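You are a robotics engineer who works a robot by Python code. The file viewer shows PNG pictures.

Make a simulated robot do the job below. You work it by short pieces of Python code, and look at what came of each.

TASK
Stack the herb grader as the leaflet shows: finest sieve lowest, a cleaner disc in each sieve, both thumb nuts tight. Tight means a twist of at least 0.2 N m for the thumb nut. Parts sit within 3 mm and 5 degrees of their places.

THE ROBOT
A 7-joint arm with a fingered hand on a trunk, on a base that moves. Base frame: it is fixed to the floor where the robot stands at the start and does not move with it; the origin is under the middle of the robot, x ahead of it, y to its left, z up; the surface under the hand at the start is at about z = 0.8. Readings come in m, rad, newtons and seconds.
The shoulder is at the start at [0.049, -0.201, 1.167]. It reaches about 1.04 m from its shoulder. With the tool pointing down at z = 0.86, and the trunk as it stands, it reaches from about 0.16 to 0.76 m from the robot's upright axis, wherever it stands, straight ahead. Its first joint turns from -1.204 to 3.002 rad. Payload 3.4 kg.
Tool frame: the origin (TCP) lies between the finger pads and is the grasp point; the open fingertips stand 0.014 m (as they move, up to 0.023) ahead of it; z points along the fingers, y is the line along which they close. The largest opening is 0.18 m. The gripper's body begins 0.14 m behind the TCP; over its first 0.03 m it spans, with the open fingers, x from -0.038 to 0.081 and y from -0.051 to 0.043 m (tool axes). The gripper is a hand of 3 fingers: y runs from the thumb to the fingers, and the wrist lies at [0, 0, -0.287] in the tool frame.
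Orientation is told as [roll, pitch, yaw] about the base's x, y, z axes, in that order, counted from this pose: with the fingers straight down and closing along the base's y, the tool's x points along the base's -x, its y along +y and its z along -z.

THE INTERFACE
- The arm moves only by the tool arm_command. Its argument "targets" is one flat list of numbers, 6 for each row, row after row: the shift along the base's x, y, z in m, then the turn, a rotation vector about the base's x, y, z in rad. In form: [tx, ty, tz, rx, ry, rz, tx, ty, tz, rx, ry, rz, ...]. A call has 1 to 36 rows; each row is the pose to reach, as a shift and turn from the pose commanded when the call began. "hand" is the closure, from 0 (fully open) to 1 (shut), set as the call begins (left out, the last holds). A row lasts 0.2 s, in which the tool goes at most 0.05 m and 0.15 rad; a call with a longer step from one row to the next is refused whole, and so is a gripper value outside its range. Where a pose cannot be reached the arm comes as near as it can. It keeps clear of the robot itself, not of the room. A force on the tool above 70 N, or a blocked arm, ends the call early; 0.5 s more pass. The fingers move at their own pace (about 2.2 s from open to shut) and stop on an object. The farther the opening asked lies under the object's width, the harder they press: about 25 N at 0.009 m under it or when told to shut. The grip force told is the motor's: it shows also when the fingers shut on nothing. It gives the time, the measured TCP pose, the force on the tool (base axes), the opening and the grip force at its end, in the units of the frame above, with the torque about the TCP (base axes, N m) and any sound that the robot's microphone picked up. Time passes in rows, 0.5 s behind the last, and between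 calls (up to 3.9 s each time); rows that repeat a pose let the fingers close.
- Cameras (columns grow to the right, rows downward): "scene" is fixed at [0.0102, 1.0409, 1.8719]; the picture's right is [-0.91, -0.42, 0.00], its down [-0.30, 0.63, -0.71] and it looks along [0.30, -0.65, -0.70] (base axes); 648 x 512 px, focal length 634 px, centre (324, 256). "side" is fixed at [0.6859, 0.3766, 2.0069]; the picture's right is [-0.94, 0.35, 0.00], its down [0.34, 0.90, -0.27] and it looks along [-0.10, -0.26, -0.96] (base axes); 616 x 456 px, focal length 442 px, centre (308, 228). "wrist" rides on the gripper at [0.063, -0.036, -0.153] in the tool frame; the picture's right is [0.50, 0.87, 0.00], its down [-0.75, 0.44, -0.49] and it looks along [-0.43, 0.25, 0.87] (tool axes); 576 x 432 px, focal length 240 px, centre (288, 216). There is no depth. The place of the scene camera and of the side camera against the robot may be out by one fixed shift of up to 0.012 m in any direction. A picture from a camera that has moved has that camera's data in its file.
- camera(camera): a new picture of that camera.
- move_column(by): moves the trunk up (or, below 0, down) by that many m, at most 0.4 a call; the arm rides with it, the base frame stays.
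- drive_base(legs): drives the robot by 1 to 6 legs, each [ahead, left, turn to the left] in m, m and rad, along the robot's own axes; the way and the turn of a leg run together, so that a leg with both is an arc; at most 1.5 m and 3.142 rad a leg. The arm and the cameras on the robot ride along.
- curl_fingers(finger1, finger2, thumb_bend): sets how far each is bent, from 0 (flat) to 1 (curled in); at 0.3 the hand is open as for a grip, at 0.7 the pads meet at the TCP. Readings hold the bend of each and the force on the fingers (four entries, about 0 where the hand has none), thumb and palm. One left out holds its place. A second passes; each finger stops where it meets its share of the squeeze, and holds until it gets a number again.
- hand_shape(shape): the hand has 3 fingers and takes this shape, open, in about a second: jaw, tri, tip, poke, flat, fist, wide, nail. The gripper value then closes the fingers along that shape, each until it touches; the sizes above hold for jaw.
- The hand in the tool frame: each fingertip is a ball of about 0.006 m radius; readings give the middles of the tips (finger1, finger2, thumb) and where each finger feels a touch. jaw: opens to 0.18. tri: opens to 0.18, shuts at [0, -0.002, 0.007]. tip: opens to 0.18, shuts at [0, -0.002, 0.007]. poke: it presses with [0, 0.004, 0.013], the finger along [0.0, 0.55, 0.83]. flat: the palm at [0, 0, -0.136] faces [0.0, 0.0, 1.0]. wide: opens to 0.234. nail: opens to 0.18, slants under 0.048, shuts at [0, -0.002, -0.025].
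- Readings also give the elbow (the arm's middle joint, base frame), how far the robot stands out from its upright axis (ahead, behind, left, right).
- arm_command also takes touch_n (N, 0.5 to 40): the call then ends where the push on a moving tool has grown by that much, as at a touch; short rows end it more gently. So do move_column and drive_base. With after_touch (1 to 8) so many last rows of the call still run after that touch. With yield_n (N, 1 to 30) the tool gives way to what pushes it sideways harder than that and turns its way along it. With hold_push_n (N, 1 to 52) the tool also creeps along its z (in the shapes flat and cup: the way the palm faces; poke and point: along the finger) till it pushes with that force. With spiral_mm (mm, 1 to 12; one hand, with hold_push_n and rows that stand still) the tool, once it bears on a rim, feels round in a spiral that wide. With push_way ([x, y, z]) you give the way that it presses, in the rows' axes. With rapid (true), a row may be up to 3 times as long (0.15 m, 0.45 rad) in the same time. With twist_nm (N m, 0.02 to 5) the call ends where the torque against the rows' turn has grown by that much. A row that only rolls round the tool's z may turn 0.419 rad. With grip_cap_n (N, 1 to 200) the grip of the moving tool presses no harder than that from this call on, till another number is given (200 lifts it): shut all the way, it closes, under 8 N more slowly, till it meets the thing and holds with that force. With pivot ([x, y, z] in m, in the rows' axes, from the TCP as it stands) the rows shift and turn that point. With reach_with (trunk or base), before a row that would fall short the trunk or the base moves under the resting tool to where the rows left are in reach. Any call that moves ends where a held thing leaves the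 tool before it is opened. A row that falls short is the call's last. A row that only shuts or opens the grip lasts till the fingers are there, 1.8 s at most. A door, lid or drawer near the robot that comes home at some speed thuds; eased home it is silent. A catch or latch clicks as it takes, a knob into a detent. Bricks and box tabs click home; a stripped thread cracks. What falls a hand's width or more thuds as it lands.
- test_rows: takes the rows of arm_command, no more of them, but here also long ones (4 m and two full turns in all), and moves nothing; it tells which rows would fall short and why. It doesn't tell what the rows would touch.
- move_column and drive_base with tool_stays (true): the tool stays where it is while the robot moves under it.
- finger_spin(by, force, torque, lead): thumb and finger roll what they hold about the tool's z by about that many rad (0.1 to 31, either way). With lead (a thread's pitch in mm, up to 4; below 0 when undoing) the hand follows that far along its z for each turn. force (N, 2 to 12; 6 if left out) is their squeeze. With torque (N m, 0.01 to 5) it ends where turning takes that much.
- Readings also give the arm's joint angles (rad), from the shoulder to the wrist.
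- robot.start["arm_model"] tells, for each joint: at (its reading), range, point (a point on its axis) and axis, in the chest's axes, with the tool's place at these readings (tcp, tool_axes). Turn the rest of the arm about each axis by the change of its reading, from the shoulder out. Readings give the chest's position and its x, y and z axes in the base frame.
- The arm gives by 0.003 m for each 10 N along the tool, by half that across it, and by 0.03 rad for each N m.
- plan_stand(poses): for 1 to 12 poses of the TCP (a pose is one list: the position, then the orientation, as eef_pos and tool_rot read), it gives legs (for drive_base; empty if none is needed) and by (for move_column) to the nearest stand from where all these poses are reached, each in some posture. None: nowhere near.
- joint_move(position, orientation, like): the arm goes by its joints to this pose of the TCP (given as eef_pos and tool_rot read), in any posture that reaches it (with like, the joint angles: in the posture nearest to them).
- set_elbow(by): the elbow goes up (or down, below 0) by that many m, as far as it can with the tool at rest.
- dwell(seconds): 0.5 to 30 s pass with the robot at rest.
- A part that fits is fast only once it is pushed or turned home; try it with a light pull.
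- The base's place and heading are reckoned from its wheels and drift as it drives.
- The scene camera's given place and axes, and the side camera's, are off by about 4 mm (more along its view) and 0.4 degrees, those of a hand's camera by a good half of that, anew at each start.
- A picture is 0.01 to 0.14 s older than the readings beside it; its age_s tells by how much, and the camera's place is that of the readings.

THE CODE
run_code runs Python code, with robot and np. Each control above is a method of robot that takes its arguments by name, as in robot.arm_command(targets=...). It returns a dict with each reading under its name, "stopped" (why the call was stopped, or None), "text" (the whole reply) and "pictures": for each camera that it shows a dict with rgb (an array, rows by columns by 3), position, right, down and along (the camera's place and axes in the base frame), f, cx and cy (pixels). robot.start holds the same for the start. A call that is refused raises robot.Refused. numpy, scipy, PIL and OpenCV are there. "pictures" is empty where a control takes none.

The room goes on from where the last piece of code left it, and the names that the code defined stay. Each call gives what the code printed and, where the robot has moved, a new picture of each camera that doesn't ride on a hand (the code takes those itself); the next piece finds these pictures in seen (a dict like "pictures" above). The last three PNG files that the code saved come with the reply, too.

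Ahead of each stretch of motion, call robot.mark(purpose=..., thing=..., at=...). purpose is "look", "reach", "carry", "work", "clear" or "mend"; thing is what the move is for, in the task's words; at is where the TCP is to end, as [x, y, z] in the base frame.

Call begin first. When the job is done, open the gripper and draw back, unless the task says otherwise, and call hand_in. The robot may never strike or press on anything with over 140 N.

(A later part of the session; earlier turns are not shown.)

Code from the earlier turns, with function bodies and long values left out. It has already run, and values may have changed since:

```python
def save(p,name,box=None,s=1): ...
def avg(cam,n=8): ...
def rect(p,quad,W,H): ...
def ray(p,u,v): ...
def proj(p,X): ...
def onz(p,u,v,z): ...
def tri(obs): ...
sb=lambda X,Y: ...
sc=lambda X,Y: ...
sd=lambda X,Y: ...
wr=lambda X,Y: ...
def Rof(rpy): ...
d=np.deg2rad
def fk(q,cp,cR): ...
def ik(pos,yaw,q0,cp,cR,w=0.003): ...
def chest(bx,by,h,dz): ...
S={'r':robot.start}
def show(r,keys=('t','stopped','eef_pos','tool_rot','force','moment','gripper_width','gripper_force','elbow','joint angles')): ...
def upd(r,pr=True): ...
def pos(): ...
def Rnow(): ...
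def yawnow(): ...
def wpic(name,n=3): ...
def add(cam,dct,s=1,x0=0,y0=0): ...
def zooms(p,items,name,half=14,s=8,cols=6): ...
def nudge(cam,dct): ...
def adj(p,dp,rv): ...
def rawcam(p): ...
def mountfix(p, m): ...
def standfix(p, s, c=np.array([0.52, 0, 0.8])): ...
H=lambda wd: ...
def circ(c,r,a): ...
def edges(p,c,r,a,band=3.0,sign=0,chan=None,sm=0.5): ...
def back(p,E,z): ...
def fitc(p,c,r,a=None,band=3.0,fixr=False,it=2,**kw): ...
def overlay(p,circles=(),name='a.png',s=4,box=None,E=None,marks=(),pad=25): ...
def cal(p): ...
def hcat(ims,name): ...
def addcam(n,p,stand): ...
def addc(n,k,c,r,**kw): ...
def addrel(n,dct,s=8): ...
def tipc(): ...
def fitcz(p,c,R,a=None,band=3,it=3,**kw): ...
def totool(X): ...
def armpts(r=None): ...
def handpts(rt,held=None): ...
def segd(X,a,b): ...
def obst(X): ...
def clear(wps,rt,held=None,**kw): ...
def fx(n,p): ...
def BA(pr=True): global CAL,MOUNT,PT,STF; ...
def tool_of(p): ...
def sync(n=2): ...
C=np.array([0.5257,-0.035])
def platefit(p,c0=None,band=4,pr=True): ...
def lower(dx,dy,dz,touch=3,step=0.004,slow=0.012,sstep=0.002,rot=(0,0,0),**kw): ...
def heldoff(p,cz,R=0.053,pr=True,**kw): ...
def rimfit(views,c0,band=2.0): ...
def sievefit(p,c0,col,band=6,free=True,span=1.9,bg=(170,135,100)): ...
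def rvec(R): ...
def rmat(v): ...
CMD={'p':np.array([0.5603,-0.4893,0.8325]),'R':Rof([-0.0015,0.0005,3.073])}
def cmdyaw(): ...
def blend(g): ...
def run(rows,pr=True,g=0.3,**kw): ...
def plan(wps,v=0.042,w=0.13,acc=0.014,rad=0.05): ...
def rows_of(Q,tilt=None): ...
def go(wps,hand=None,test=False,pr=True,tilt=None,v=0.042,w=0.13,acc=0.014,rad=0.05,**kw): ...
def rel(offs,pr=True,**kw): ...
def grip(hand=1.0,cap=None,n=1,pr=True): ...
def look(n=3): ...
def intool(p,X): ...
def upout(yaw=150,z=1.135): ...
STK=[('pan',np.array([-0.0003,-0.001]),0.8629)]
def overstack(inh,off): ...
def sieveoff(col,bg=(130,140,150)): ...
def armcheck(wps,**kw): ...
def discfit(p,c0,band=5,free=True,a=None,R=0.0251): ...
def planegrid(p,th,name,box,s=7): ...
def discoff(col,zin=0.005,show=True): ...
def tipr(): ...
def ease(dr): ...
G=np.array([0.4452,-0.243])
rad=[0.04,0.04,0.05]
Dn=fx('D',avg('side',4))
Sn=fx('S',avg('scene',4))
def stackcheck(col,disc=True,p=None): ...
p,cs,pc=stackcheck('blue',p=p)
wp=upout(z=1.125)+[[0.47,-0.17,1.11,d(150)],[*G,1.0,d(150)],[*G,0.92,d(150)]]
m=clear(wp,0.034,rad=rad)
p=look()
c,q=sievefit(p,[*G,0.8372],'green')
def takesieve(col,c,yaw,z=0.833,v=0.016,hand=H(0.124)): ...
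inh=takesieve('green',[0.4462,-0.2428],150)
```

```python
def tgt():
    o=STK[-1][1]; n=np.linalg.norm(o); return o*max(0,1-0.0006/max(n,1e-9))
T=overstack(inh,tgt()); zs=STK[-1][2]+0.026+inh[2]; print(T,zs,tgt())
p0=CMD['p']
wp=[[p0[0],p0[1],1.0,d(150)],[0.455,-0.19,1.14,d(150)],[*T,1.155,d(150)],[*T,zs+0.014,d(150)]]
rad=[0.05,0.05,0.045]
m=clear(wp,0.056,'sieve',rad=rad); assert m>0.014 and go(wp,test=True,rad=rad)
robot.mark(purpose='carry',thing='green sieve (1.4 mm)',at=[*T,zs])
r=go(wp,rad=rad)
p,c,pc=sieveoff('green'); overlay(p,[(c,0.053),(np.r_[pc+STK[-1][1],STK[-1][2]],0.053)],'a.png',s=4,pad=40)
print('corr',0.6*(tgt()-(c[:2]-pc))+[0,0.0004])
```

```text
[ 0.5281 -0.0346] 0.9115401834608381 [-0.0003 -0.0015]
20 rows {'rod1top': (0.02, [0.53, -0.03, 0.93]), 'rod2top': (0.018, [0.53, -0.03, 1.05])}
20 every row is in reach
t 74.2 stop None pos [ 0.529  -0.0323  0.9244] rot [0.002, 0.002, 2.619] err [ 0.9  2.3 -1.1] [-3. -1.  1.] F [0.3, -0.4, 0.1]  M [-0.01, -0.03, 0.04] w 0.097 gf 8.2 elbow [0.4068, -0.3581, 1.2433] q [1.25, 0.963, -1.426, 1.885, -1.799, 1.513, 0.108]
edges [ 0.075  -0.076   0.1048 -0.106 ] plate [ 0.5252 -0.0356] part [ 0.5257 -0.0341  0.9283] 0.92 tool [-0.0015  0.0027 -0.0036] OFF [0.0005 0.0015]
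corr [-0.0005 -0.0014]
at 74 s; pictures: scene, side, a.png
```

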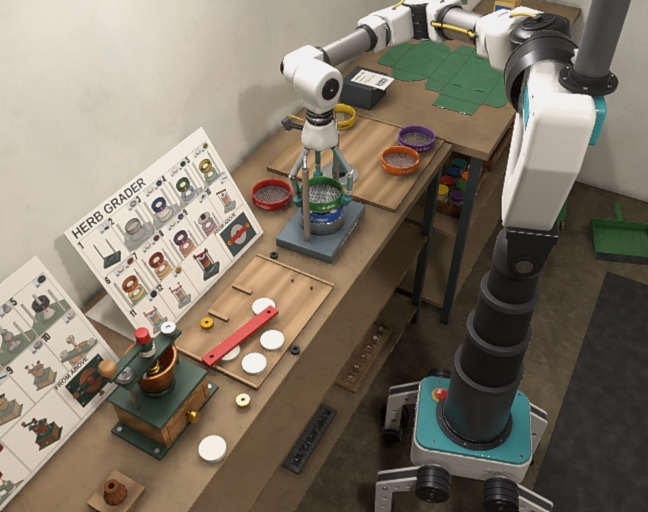

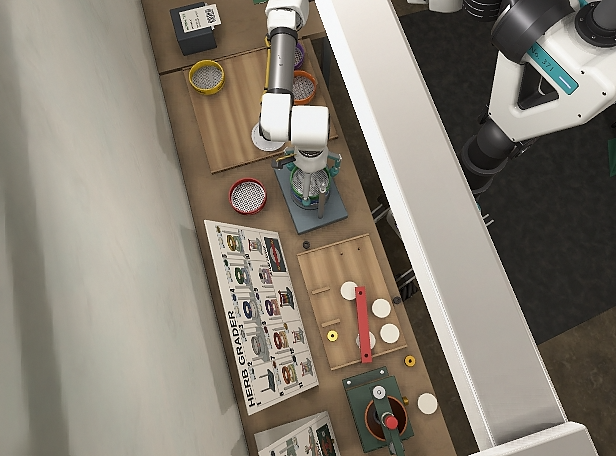

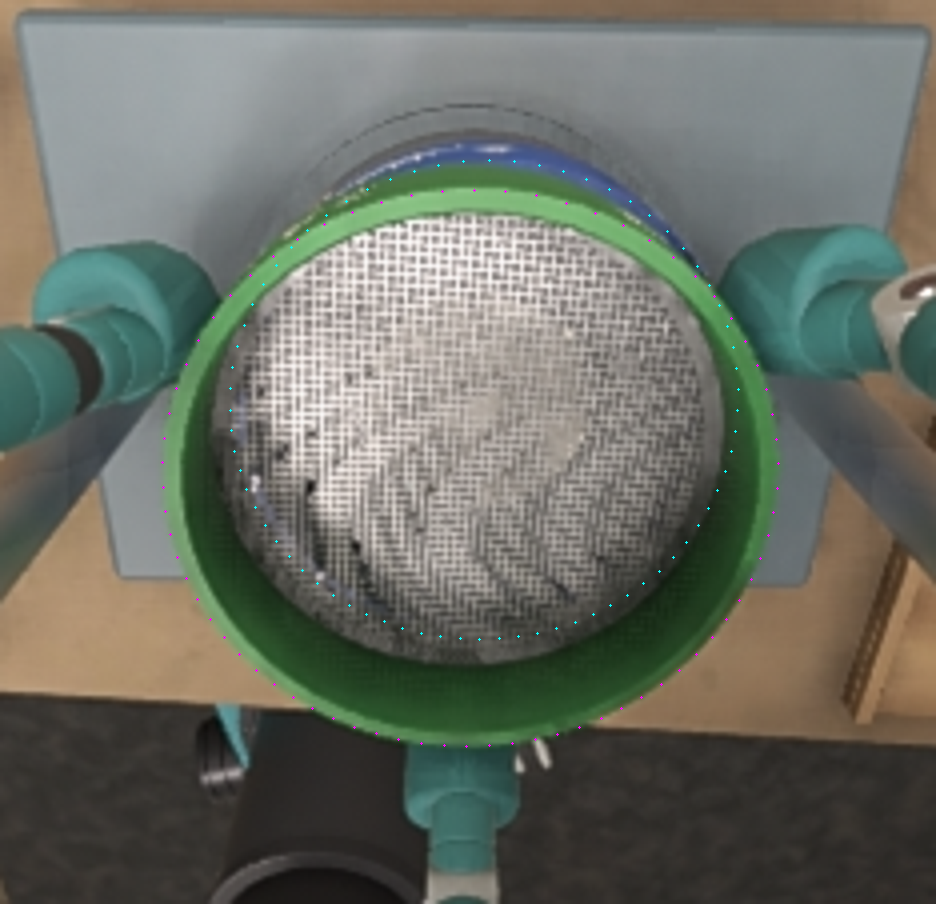

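```python
r=lower(-0.0003,-0.0017,0.019,touch=4,slow=0.012)
p,c,pc=sieveoff('green'); print('pitch',c[2]-STK[-1][2],pos()[2]-inh[2]-STK[-1][2]); overlay(p,[(c,0.053),(np.r_[pc+STK[-1][1],STK[-1][2]],0.053)],'a.png',s=4,pad=40)
save(avg('scene',4),'b.png',(280,160,370,250),9)
```

```text
t 76.3 stop stopped in row 8: the force on the tool changed by as much a pos [ 0.5291 -0.036   0.9119] rot [0.002, 0.004, 2.619] err [ 1.1 -0.4  0. ] [-3. -2.  1.] F [0.7, 0.7, 0.2]  M [-0.05, 0.03, -0.02] w 0.0965 gf 7.9 elbow [0.4058, -0.3631, 1.2414] q [1.229, 0.967, -1.433, 1.876, -1.819, 1.491, 0.099]
edges [ 0.0749 -0.0764  0.1055 -0.1057] plate [ 0.525  -0.0351] part [ 0.5264 -0.0368  0.9155] 0.96 tool [-0.0014  0.0027 -0.0036] OFF [ 0.0014 -0.0017]
pitch 0.026305471384871826 0.026359816539161973
at 76 s; pictures: scene, side, a.png, b.png
```

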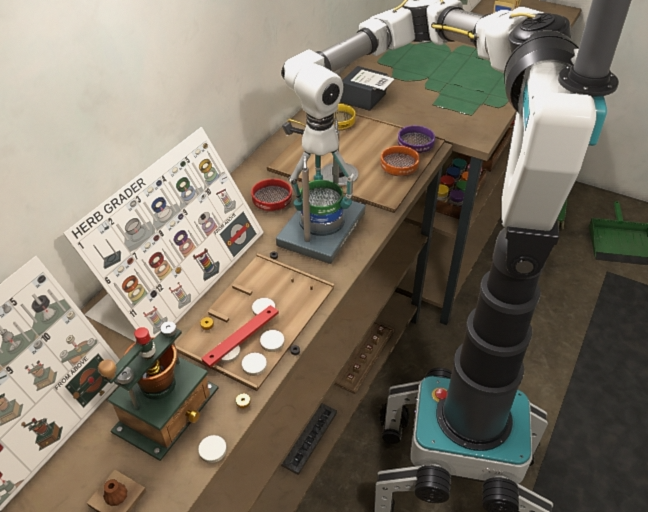

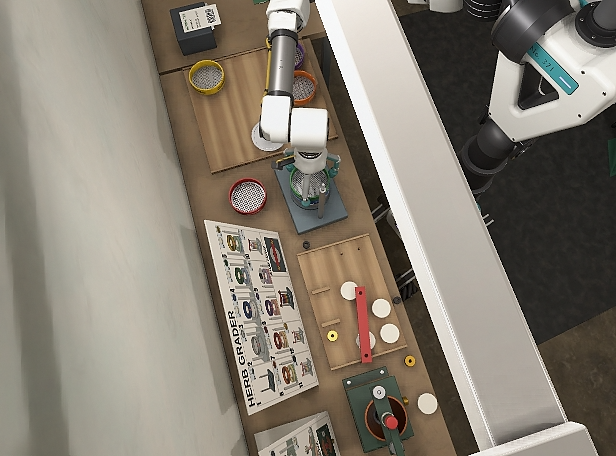

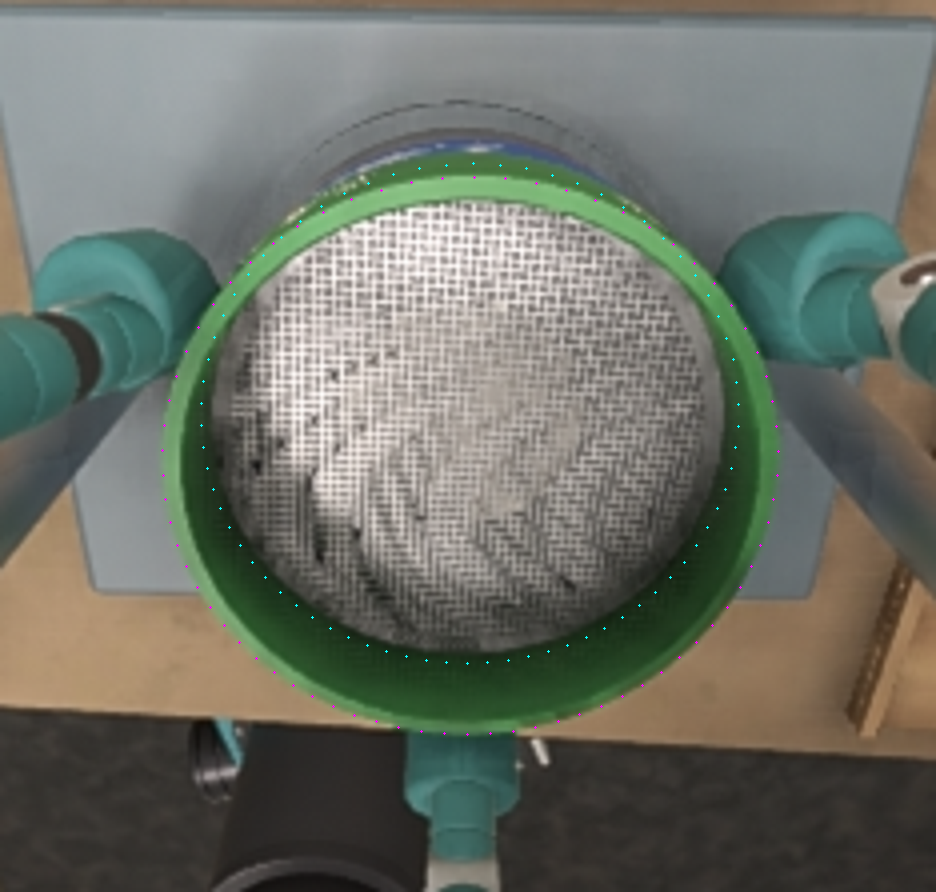

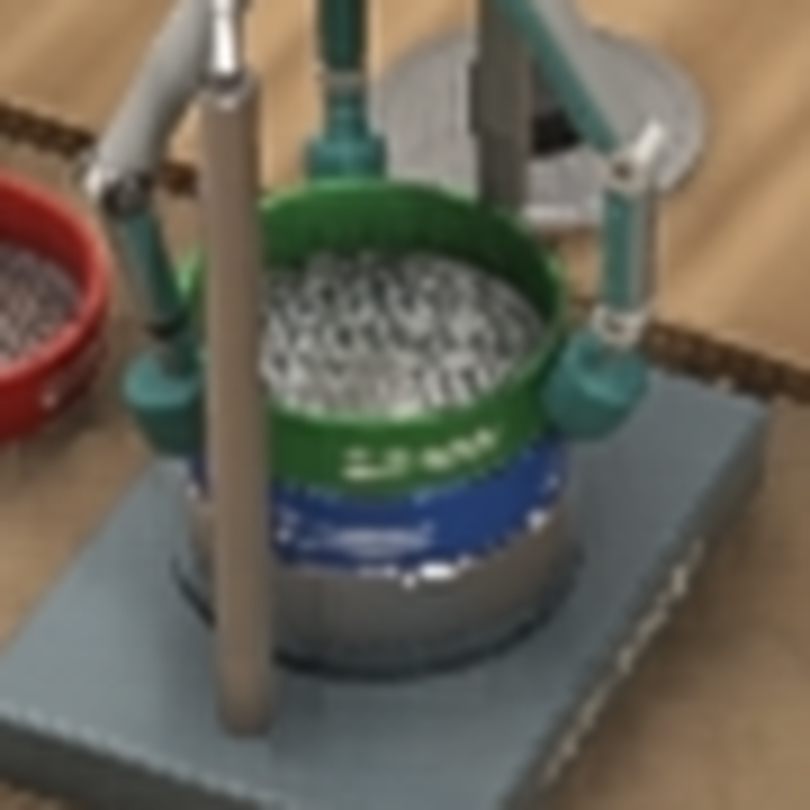

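```python
robot.mark(purpose='work',thing='green sieve (1.4 mm)',at=[0.528,-0.0345,0.912])
r=rel([[-0.0007,0.0009,0],[-0.0014,0.0018,0]])
robot.mark(purpose='clear',thing='green sieve (1.4 mm)',at=[0.528,-0.035,1.12])
r=grip(H(0.122),pr=False)
STK.append(('green',np.array([0.0,0.0]),0.9154))
p,cs,pc=stackcheck('green',False); STK[-1]=('green',cs[:2]-pc,0.9154)
overlay(p,[(cs,0.053)],'a.png',s=4,pad=40)
D3_=np.array([0.466,0.3365])
wp=upout()+[[0.50,0.14,1.125,d(150)],[*D3_,0.94,d(150)],[*D3_,0.872,d(150)]]
rad=[0.04,0.06,0.06]
clear(wp,0.067,rad=rad); go(wp,test=True,rad=rad); armcheck(wp+[[*D3_,0.822,d(150)]],rad=rad+[0.01])
```

```text
t 77.3 stop None pos [ 0.5277 -0.0329  0.9118] rot [0.0, 0.004, 2.619] err [ 0.8  1.  -0.1] [-1. -3.  1.] F [0.4, -0.3, -0.1]  M [0.01, 0.01, 0.02] w 0.0965 gf 8.2 elbow [0.4068, -0.3632, 1.241] q [1.229, 0.963, -1.433, 1.883, -1.819, 1.492, 0.108]
plate [ 0.5241 -0.0353] sieve [ 0.5227 -0.035   0.9146] 0.95 off [-0.0014  0.0002]
21 rows {'rod1top': (0.024, [0.53, -0.03, 1.04]), 'rod2top': (0.02, [0.53, -0.03, 0.91])}
21 every row is in reach
arm (0.023, 'rod2top', array([0.47, 0.34, 0.82]), array([ 0.45, -0.01,  1.18])) last q [ 1.21 -0.02 -1.6   1.12 -1.9   1.4   0.36] elbow [ 0.4454 -0.0131  1.1795] 0.0
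at 79 s; pictures: scene, side, a.png
```

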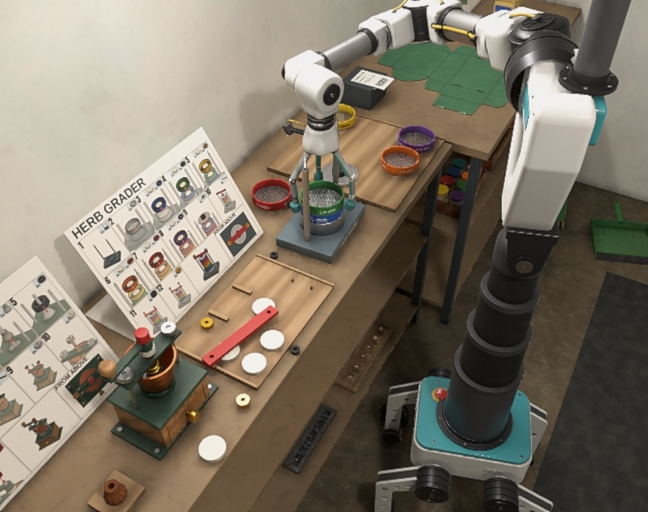

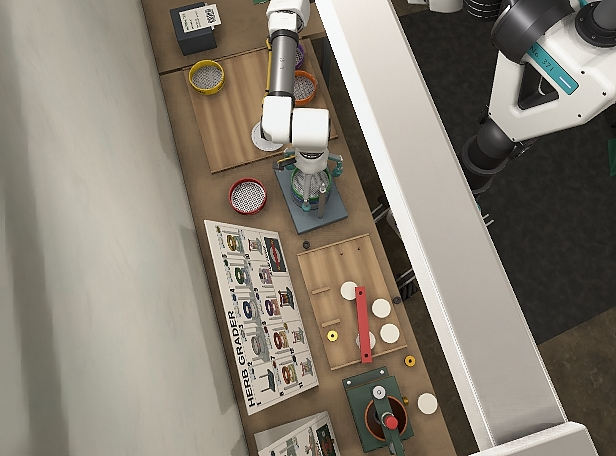

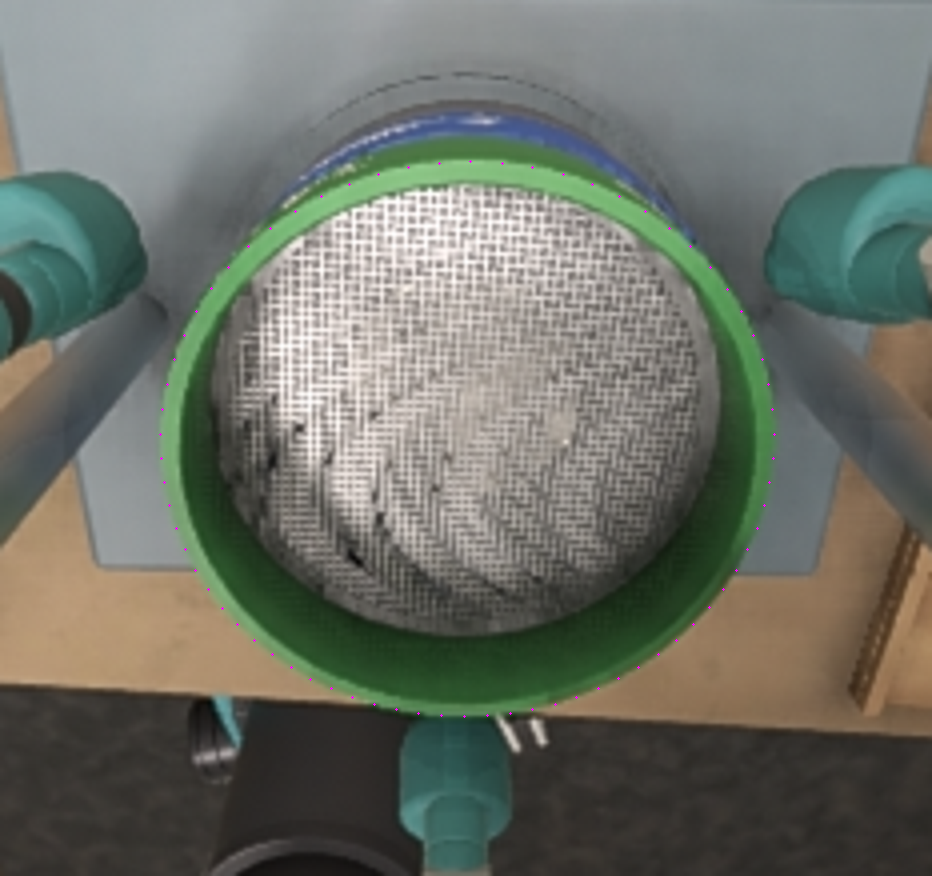

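```python
wp=upout()+[[0.50,0.14,1.125,d(150)],[*D3_,0.94,d(140)],[*D3_,0.866,d(140)]]
robot.mark(purpose='reach',thing='cleaner disc',at=[*D3_,0.823])
r=go(wp,rad=rad)
p=look(); c,q=discfit(p,[*D3_,0.8162],free=False); print(c,q,c-p['tp'],c-CMD['p'],discfit(p,[*D3_,0.8162]))
overlay(p,[(c,0.025)],'a.png',s=3,box=(100,60,480,340))
```

```text
t 83.1 stop None pos [0.4668 0.3358 0.8661] rot [-0.004, -0.005, 2.439] err [ 0.8 -0.7  0.1] [ 6.  1. -4.] F [-0.4, 0.6, 0.3]  M [0.02, -0.04, -0.02] w 0.1213 gf 0.0 elbow [0.4591, -0.0136, 1.2114] q [1.299, 0.01, -1.611, 1.23, -1.833, 1.436, 0.614]
[0.4655 0.3365 0.8162] 0.88 [-0.0006 -0.0011 -0.0498] [-0.0007  0.0002 -0.0498] (array([0.4651, 0.3366, 0.815 ]), 0.94)
at 83 s; pictures: scene, side, a.png
```

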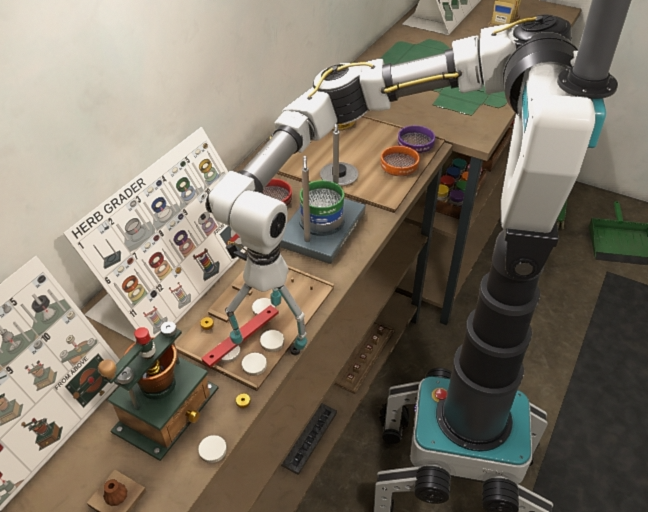

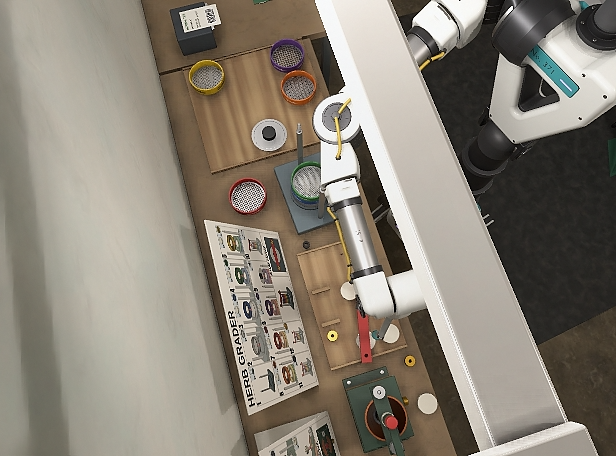

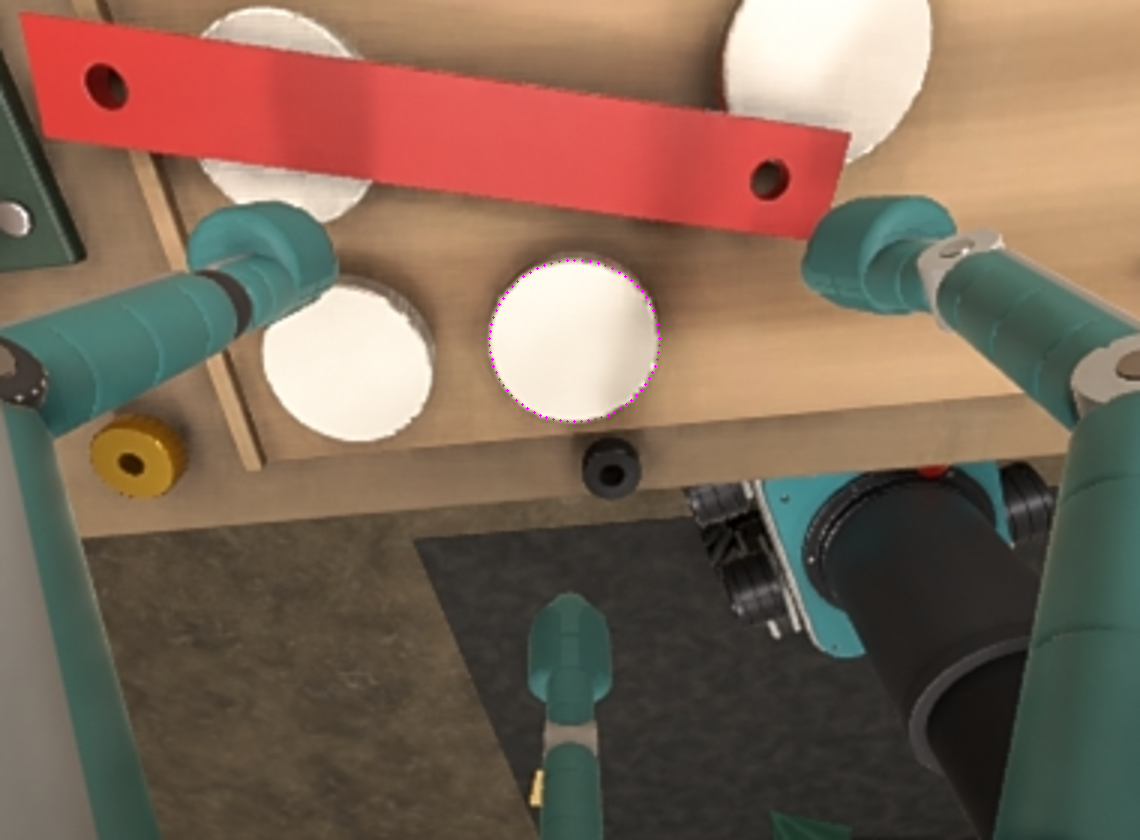

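```python
def takedisc(c,z=0.8224,w=0.064):
    dx,dy=c[0]-CMD['p'][0],c[1]-CMD['p'][1]
    r=lower(dx,dy,CMD['p'][2]-z,touch=2.5,step=0.005,slow=0.003,sstep=0.003,hand=H(w)); print(r['finger forces'],r.get('touch'))
    assert pos()[2]<z+0.003
    r=grip(1.0,8,n=3); print(r.get('touch'))
    p=look(); c,q=discfit(p,p['tp']+p['tR']@np.r_[tipc()[:2],0.006]); t=intool(p,c); print(c,q,'tool',t)
    overlay(p,[(c,0.025)],'a.png',s=4,pad=60); return t
inhD=takedisc([0.4655,0.3365])
```

```text
t 86.2 stop None pos [0.4648 0.3364 0.823 ] rot [-0.004, -0.003, 2.439] err [-0.7 -0.1  0.6] [ 3. -1. -3.] F [0.0, 0.1, 1.1]  M [-0.06, 0.01, 0.01] w 0.0635 gf 0.0 elbow [0.4569, -0.0071, 1.1885] q [1.241, -0.007, -1.644, 1.169, -1.869, 1.377, 0.59]
[1.5, 0.0, 0.1, 0.0, 0.1, 0.0] [[0.0323, 0.02, 0.0142], None, None]
t 87.8 stop None pos [0.465  0.3361 0.8227] rot [-0.004, -0.003, 2.439] err [-0.3 -0.4  0.1] [ 2. -0. -2.] F [-0.1, -0.4, 2.0] [-0.12, -0.35, 1.79] M [-0.04, 0.0, 0.02] w 0.0464 gf 7.8 elbow [0.4569, -0.0071, 1.1885] q [1.241, -0.007, -1.644, 1.169, -1.869, 1.377, 0.59]
tips [[0.0273, 0.0162, 0.0066], [-0.0244, 0.0139, 0.0066], [0.0001, -0.0264, 0.0071]] [8.0, 5.5, 0.1, 0.0, 6.4, 0.1] centre [0.002  0.0024 0.0068 0.0288]
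[[0.0241, 0.0145, 0.0082], [-0.0196, 0.0127, 0.0058], [0.0002, -0.023, 0.0075]]
[0.4639 0.3354 0.8162] 0.8 tool [0.0005 0.0027 0.0059]
at 88 s; pictures: scene, side, a.png
```

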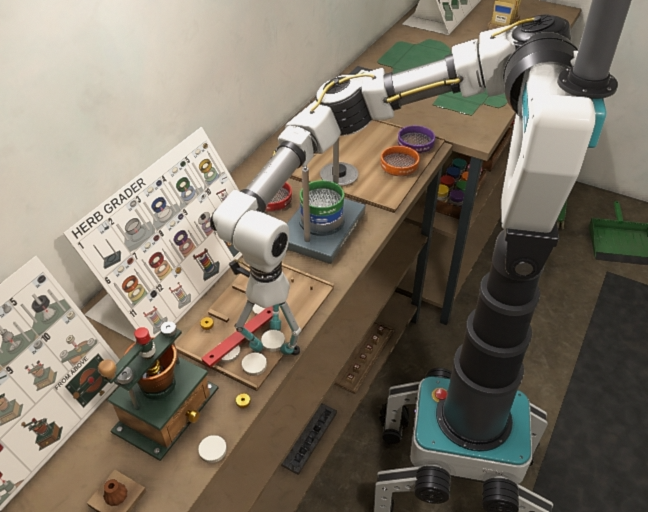

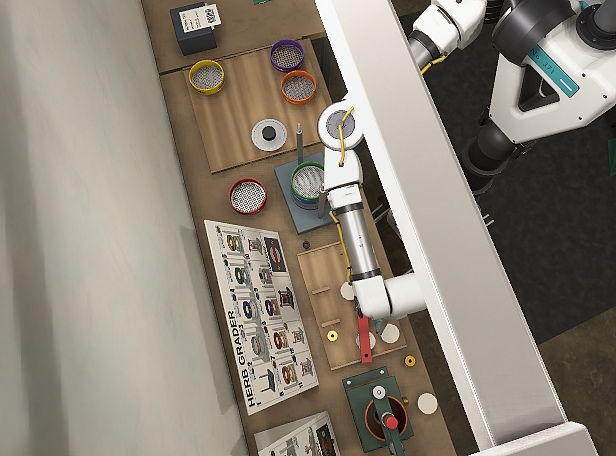

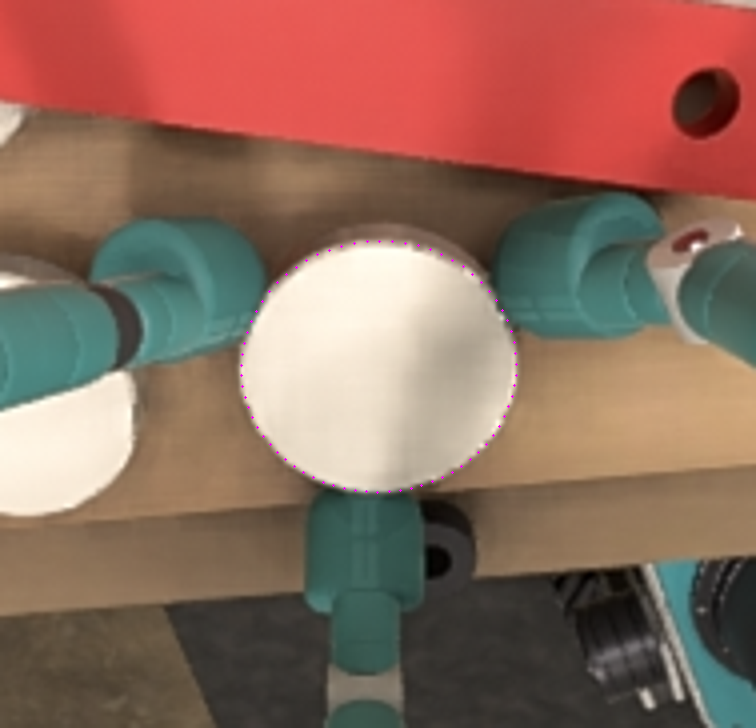

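```python
def carrydisc(via,col):
    T=overstack(inhD*0.6,STK[-1][1]*0.5); p0=CMD['p']
    wp=via+[[*T,1.13,d(150)],[*T,STK[-1][2]+0.019,d(150)]]
    rad=[0.05]*(len(via)-1)+[0.06,0.045]
    m=clear(wp,0.03,'disc',rad=rad); assert m>0.014 and go(wp,test=True,rad=rad)
    robot.mark(purpose='carry',thing='cleaner disc',at=[*T,STK[-1][2]-0.002])
    r=go(wp,rad=rad); print(r['finger forces'],tipc())
    p,c,cs=discoff(col,0.006)
    mid=0.6*c[:2]+0.4*p['tp'][:2]+np.array([0.0004,0]); corr=cs[:2]-STK[-1][1]*0.5-mid; print('raw corr',corr); return corr
p0=CMD['p']
corr=carrydisc([[p0[0],p0[1],0.91,d(140)],[0.49,0.14,1.115,d(150)]],'green')
```

```text
21 rows {'rod1top': (0.025, [0.52, -0.03, 0.98]), 'rod2top': (0.021, [0.52, -0.03, 0.98])}
21 every row is in reach
t 93.4 stop None pos [ 0.5258 -0.0319  0.9325] rot [-0.001, 0.004, 2.617] err [ 0.8  1.2 -1.9] [-1. -4. -1.] F [-0.3, 0.4, 0.4]  M [-0.01, -0.01, -0.01] w 0.0466 gf 8.7 elbow [0.4127, -0.3608, 1.2585] q [1.319, 0.969, -1.492, 1.902, -1.768, 1.496, 0.131]
[7.9, 5.2, 0.1, 0.1, 5.8, 0.0] [0.0013 0.0016 0.0065 0.029 ]
sieve [ 0.5237 -0.0338  0.9161] 0.98 disc [ 0.5237 -0.0317  0.9284] 0.83 tool [-0.0003  0.0024  0.0062] OFF [-0.      0.0021]
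raw corr [-0.0003 -0.003 ]
at 93 s; pictures: scene, side, a.png
```

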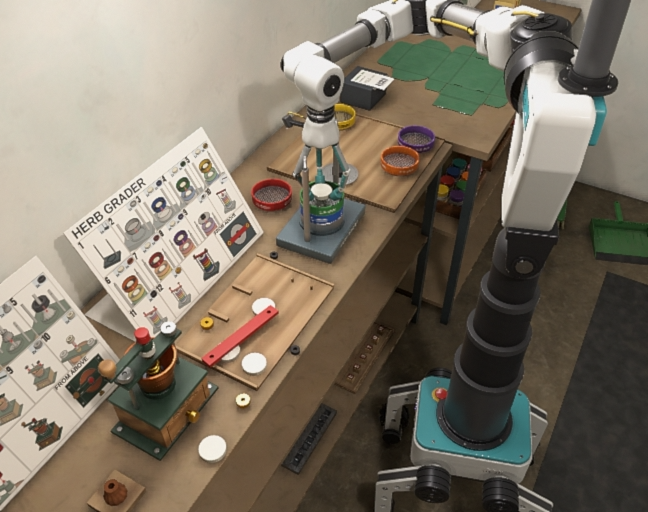

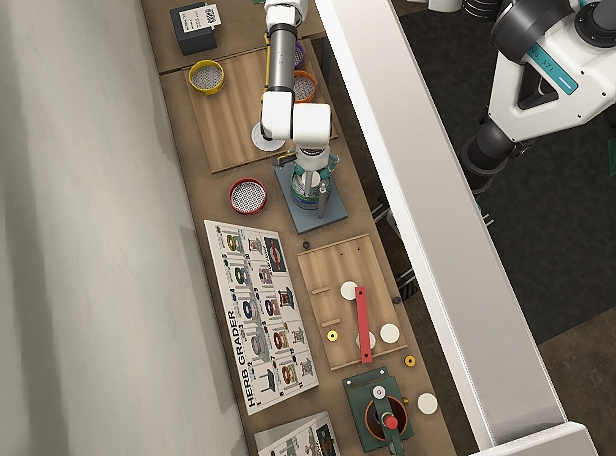

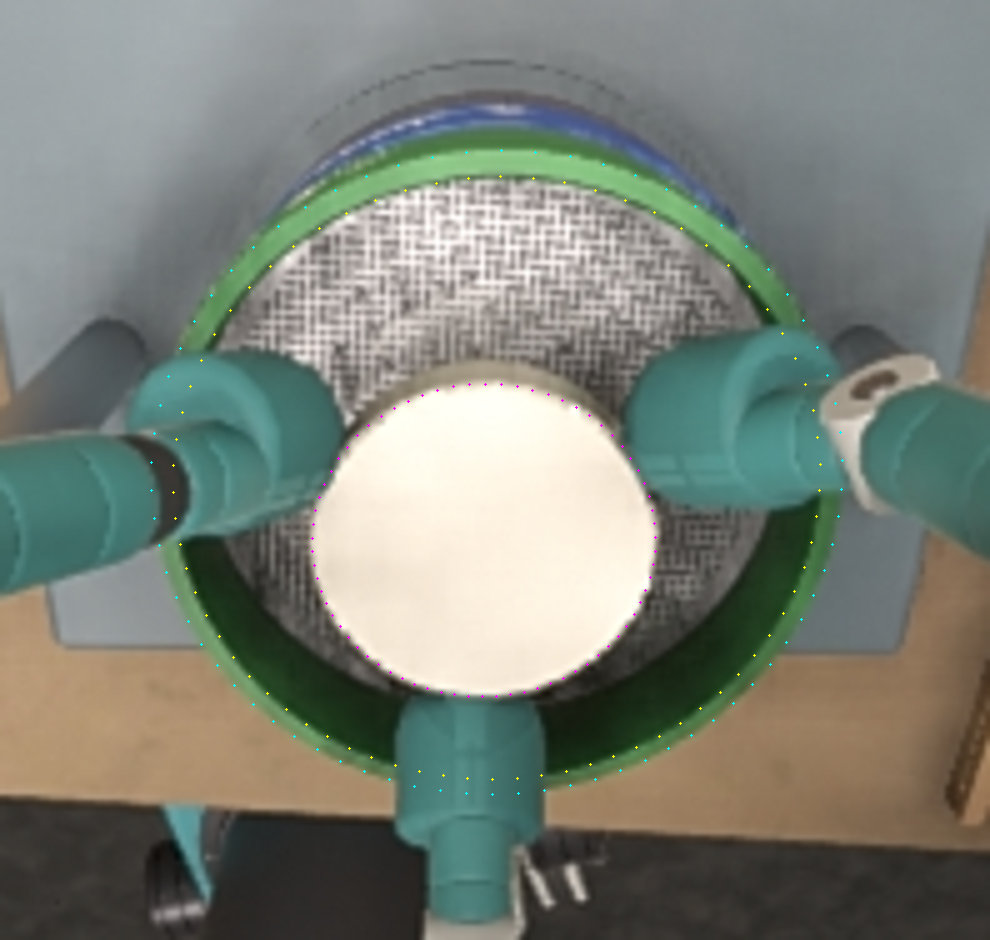

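```python
def dropdisc(corr,col):
    r=lower(corr[0],corr[1],CMD['p'][2]-(STK[-1][2]-0.0025),touch=2.5,step=0.004,slow=0.006,sstep=0.003)
    p,c,cs=discoff(col,0.006,show=False)
    robot.mark(purpose='clear',thing='cleaner disc',at=[*CMD['p'][:2],1.12])
    r=grip(H(0.055),pr=False); print(tipr(),r['finger forces'],r.get('touch'),r['force'])
    p,cs,pc=stackcheck(col); STK[-1]=(STK[-1][0],cs[:2]-pc,STK[-1][2]); overlay(p,[(cs,0.053)],'a.png',s=4,pad=30)
dropdisc([0.0,-0.0018],'green')
```

```text
t 95.1 stop None pos [ 0.5252 -0.0336  0.9139] rot [-0.001, 0.004, 2.617] err [-0.  1.  1.] [-1. -3. -1.] F [-0.1, -0.1, -0.7]  M [-0.04, 0.02, -0.03] w 0.0456 gf 8.4 elbow [0.4083, -0.3616, 1.2523] q [1.288, 0.969, -1.504, 1.888, -1.796, 1.463, 0.124]
sieve [ 0.5237 -0.0342  0.9148] 0.97 disc [ 0.5238 -0.035   0.907 ] 0.73 tool [0.0001 0.0024 0.0061] OFF [ 0.0001 -0.0008]
[0.0349 0.0332 0.0327] [0.0, 0.2, 0.1, 0.1, 0.1, 0.0] None [0.8, 0.2, 0.0]
plate [ 0.5249 -0.0343] sieve [ 0.5237 -0.0342  0.9149] 0.97 off [-0.0012  0.0001]
disc [ 0.5241 -0.0349  0.9034] 0.7 [ 0.5241 -0.0349  0.9034] 0.69 off sieve [ 0.0004 -0.0008] off axis [-0.0008 -0.0006]
at 96 s; pictures: scene, side, a.png
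```

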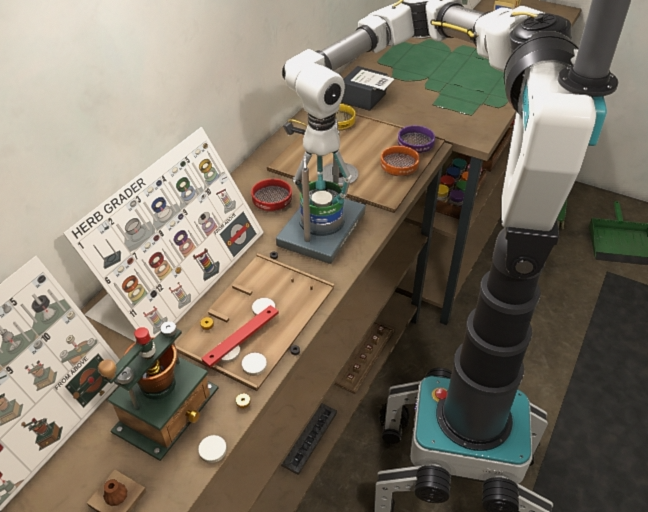

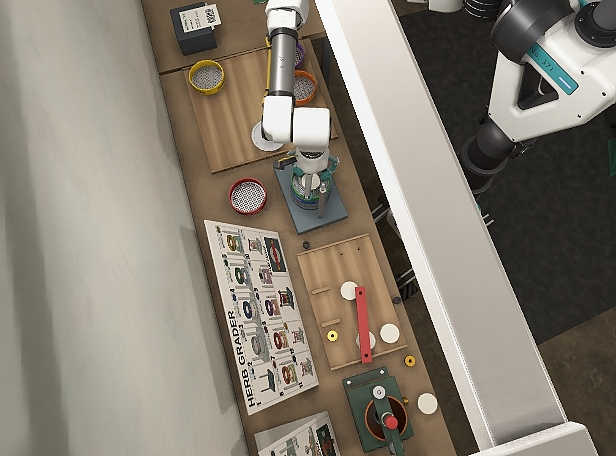

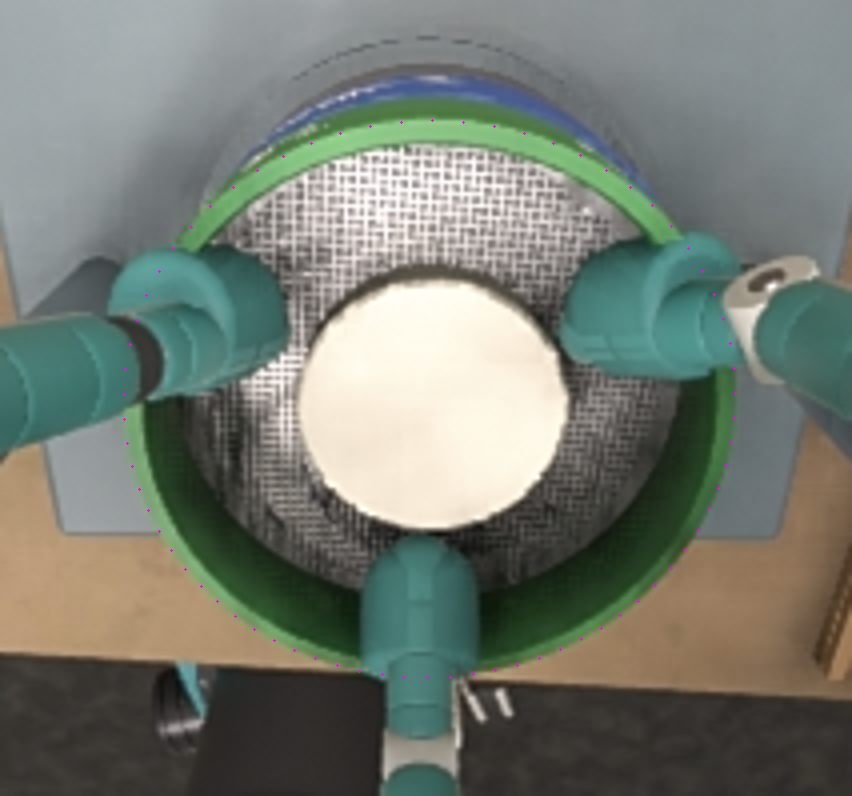

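```python
Y=np.array([0.688,-0.4955])
wp=upout(z=1.125)+[[0.58,-0.20,1.115,d(155)],[*Y,0.97,d(165)],[*Y,0.915,d(165)]]
rad=[0.04,0.06,0.05]
m=clear(wp,0.034,rad=rad); ok=go(wp+[[*Y,0.833,d(165)]],test=True,rad=rad+[0.01]); assert m>0.014 and ok
robot.mark(purpose='reach',thing='yellow sieve (2 mm)',at=[*Y,0.833])
r=go(wp,rad=rad)
p=look(); c,q=sievefit(p,[*Y,0.8372],'yellow'); print(c,q,c-p['tp'],c-CMD['p'])
overlay(p,[(c,0.053),(c,0.0497)],'a.png',s=2,box=(0,0,576,432))
```

```text
22 rows {'rod1top': (0.025, [0.53, -0.03, 0.98]), 'rod2top': (0.022, [0.53, -0.03, 0.92]), 'wall': (0.048, [0.69, -0.49, 0.93])}
24 every row is in reach
t 101.2 stop None pos [ 0.687  -0.4969  0.9127] rot [0.004, -0.001, 2.876] err [-1.  -1.4 -2.3] [-4.  2. -4.] F [-0.9, -0.9, 0.0]  M [0.0, 0.0, 0.01] w 0.0548 gf 0.1 elbow [0.3313, -0.4411, 1.2796] q [1.276, 1.267, -1.475, 0.819, -1.515, 1.361, -1.522]
[ 0.6874 -0.495   0.8357] 0.99 [ 0.      0.0009 -0.076 ] [-0.0003  0.0009 -0.0786]
at 101 s; pictures: scene, side, a.png
```

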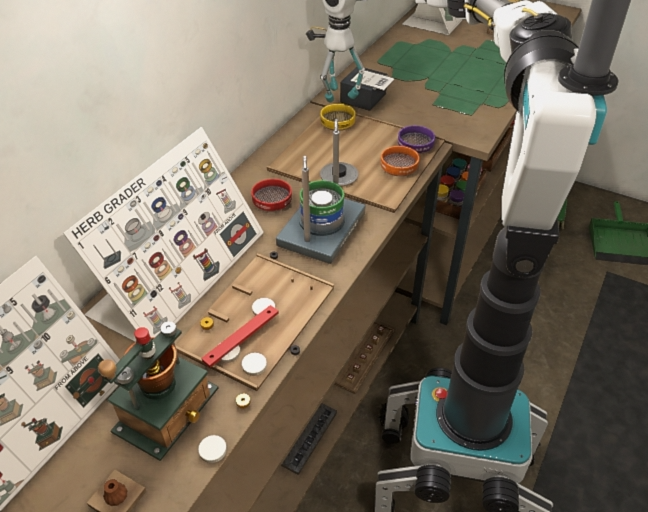

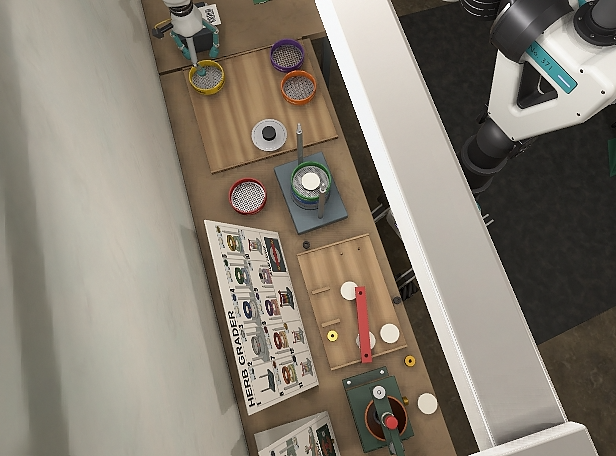

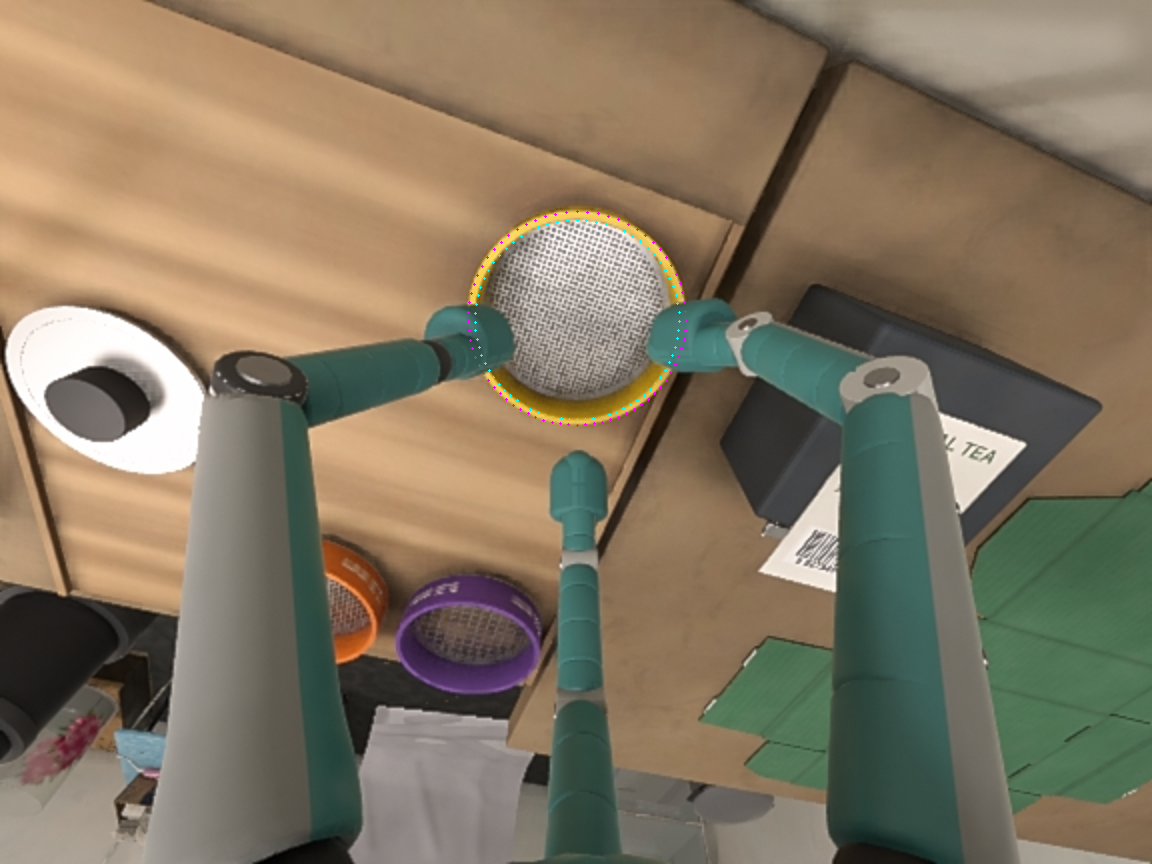

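```python
inh=takesieve('yellow',[0.6878,-0.495],165)
def carrysieve(col,name,via,rad):
    global T
    T=overstack(inh,tgt()); zs=STK[-1][2]+0.026+inh[2]; print(T,zs,tgt())
    wp=via+[[*T,1.15,d(150)],[*T,zs+0.014,d(150)]]
    m=clear(wp,0.056,'sieve',rad=rad); assert m>0.012 and go(wp,test=True,rad=rad)
    robot.mark(purpose='carry',thing=name,at=[*T,zs])
    r=go(wp,rad=rad)
    p,c,pc=sieveoff(col); overlay(p,[(c,0.053),(np.r_[pc+STK[-1][1],STK[-1][2]],0.053)],'b.png',s=3,pad=60)
    print('raw corr',tgt()-(c[:2]-pc)); return tgt()-(c[:2]-pc)
p0=CMD['p']
assert S['r']['gripper_force']>5 and 0.09<S['r']['gripper_width']<0.105
corr=carrysieve('yellow','yellow sieve (2 mm)',[[p0[0],p0[1],0.92,d(165)],[0.575,-0.205,1.14,d(155)]],[0.05,0.06,0.045])
```

```text
t 102.9 stop None pos [ 0.6887 -0.4938  0.8321] rot [0.001, -0.008, 2.884] err [ 0.9  1.2 -0.9] [1. 8. 4.] F [0.3, 0.3, -0.4]  M [0.01, 0.0, -0.04] w 0.1266 gf 0.0 elbow [0.3459, -0.4223, 1.2449] q [1.121, 1.173, -1.468, 0.682, -1.435, 1.227, -1.593]
t 105.4 stop None pos [ 0.6887 -0.4939  0.8322] rot [0.003, -0.005, 2.884] err [ 0.6  0.7 -0.5] [-2.  3.  3.] F [0.9, -0.6, 0.5] [0.09, 0.09, 0.09] M [0.03, 0.0, -0.03] w 0.0953 gf 8.4 elbow [0.3469, -0.4226, 1.2438] q [1.121, 1.175, -1.468, 0.684, -1.436, 1.227, -1.593]
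tips [[0.048, 0.0279, 0.0066], [-0.0466, 0.028, 0.0075], [0.0, -0.0541, 0.0076]] [7.1, 6.9, 0.0, 0.0, 7.0, 0.0] centre [0.0007 0.0006 0.0072 0.0547]
[ 0.6869 -0.4948  0.837 ] 0.98 tool [-0.0009  0.0021 -0.0049]
[ 0.5263 -0.0334] 0.9364653542617242 [-0.0006  0.0001]
23 rows {'rod1top': (0.021, [0.53, -0.03, 0.95]), 'rod2top': (0.017, [0.53, -0.03, 1.05]), 'wall': (0.048, [0.69, -0.49, 0.84])}
23 every row is in reach
t 110.9 stop None pos [ 0.527  -0.0336  0.9512] rot [0.0, -0.002, 2.618] err [ 0.7 -0.2  0.7] [1. 2. 0.] F [-0.6, 0.2, -0.8]  M [-0.01, 0.02, 0.01] w 0.0952 gf 7.8 elbow [0.4116, -0.3648, 1.2656] q [1.318, 0.974, -1.449, 1.904, -1.749, 1.531, 0.119]
edges [ 0.0753     nan  0.1054 -0.1053] plate [ 0.5253 -0.035 ] part [ 0.5254 -0.0333  0.9554] 0.93 tool [-0.0012  0.0017 -0.0045] OFF [0.     0.0017]
raw corr [-0.0006 -0.0016]
at 111 s; pictures: scene, side, a.png, b.png
```

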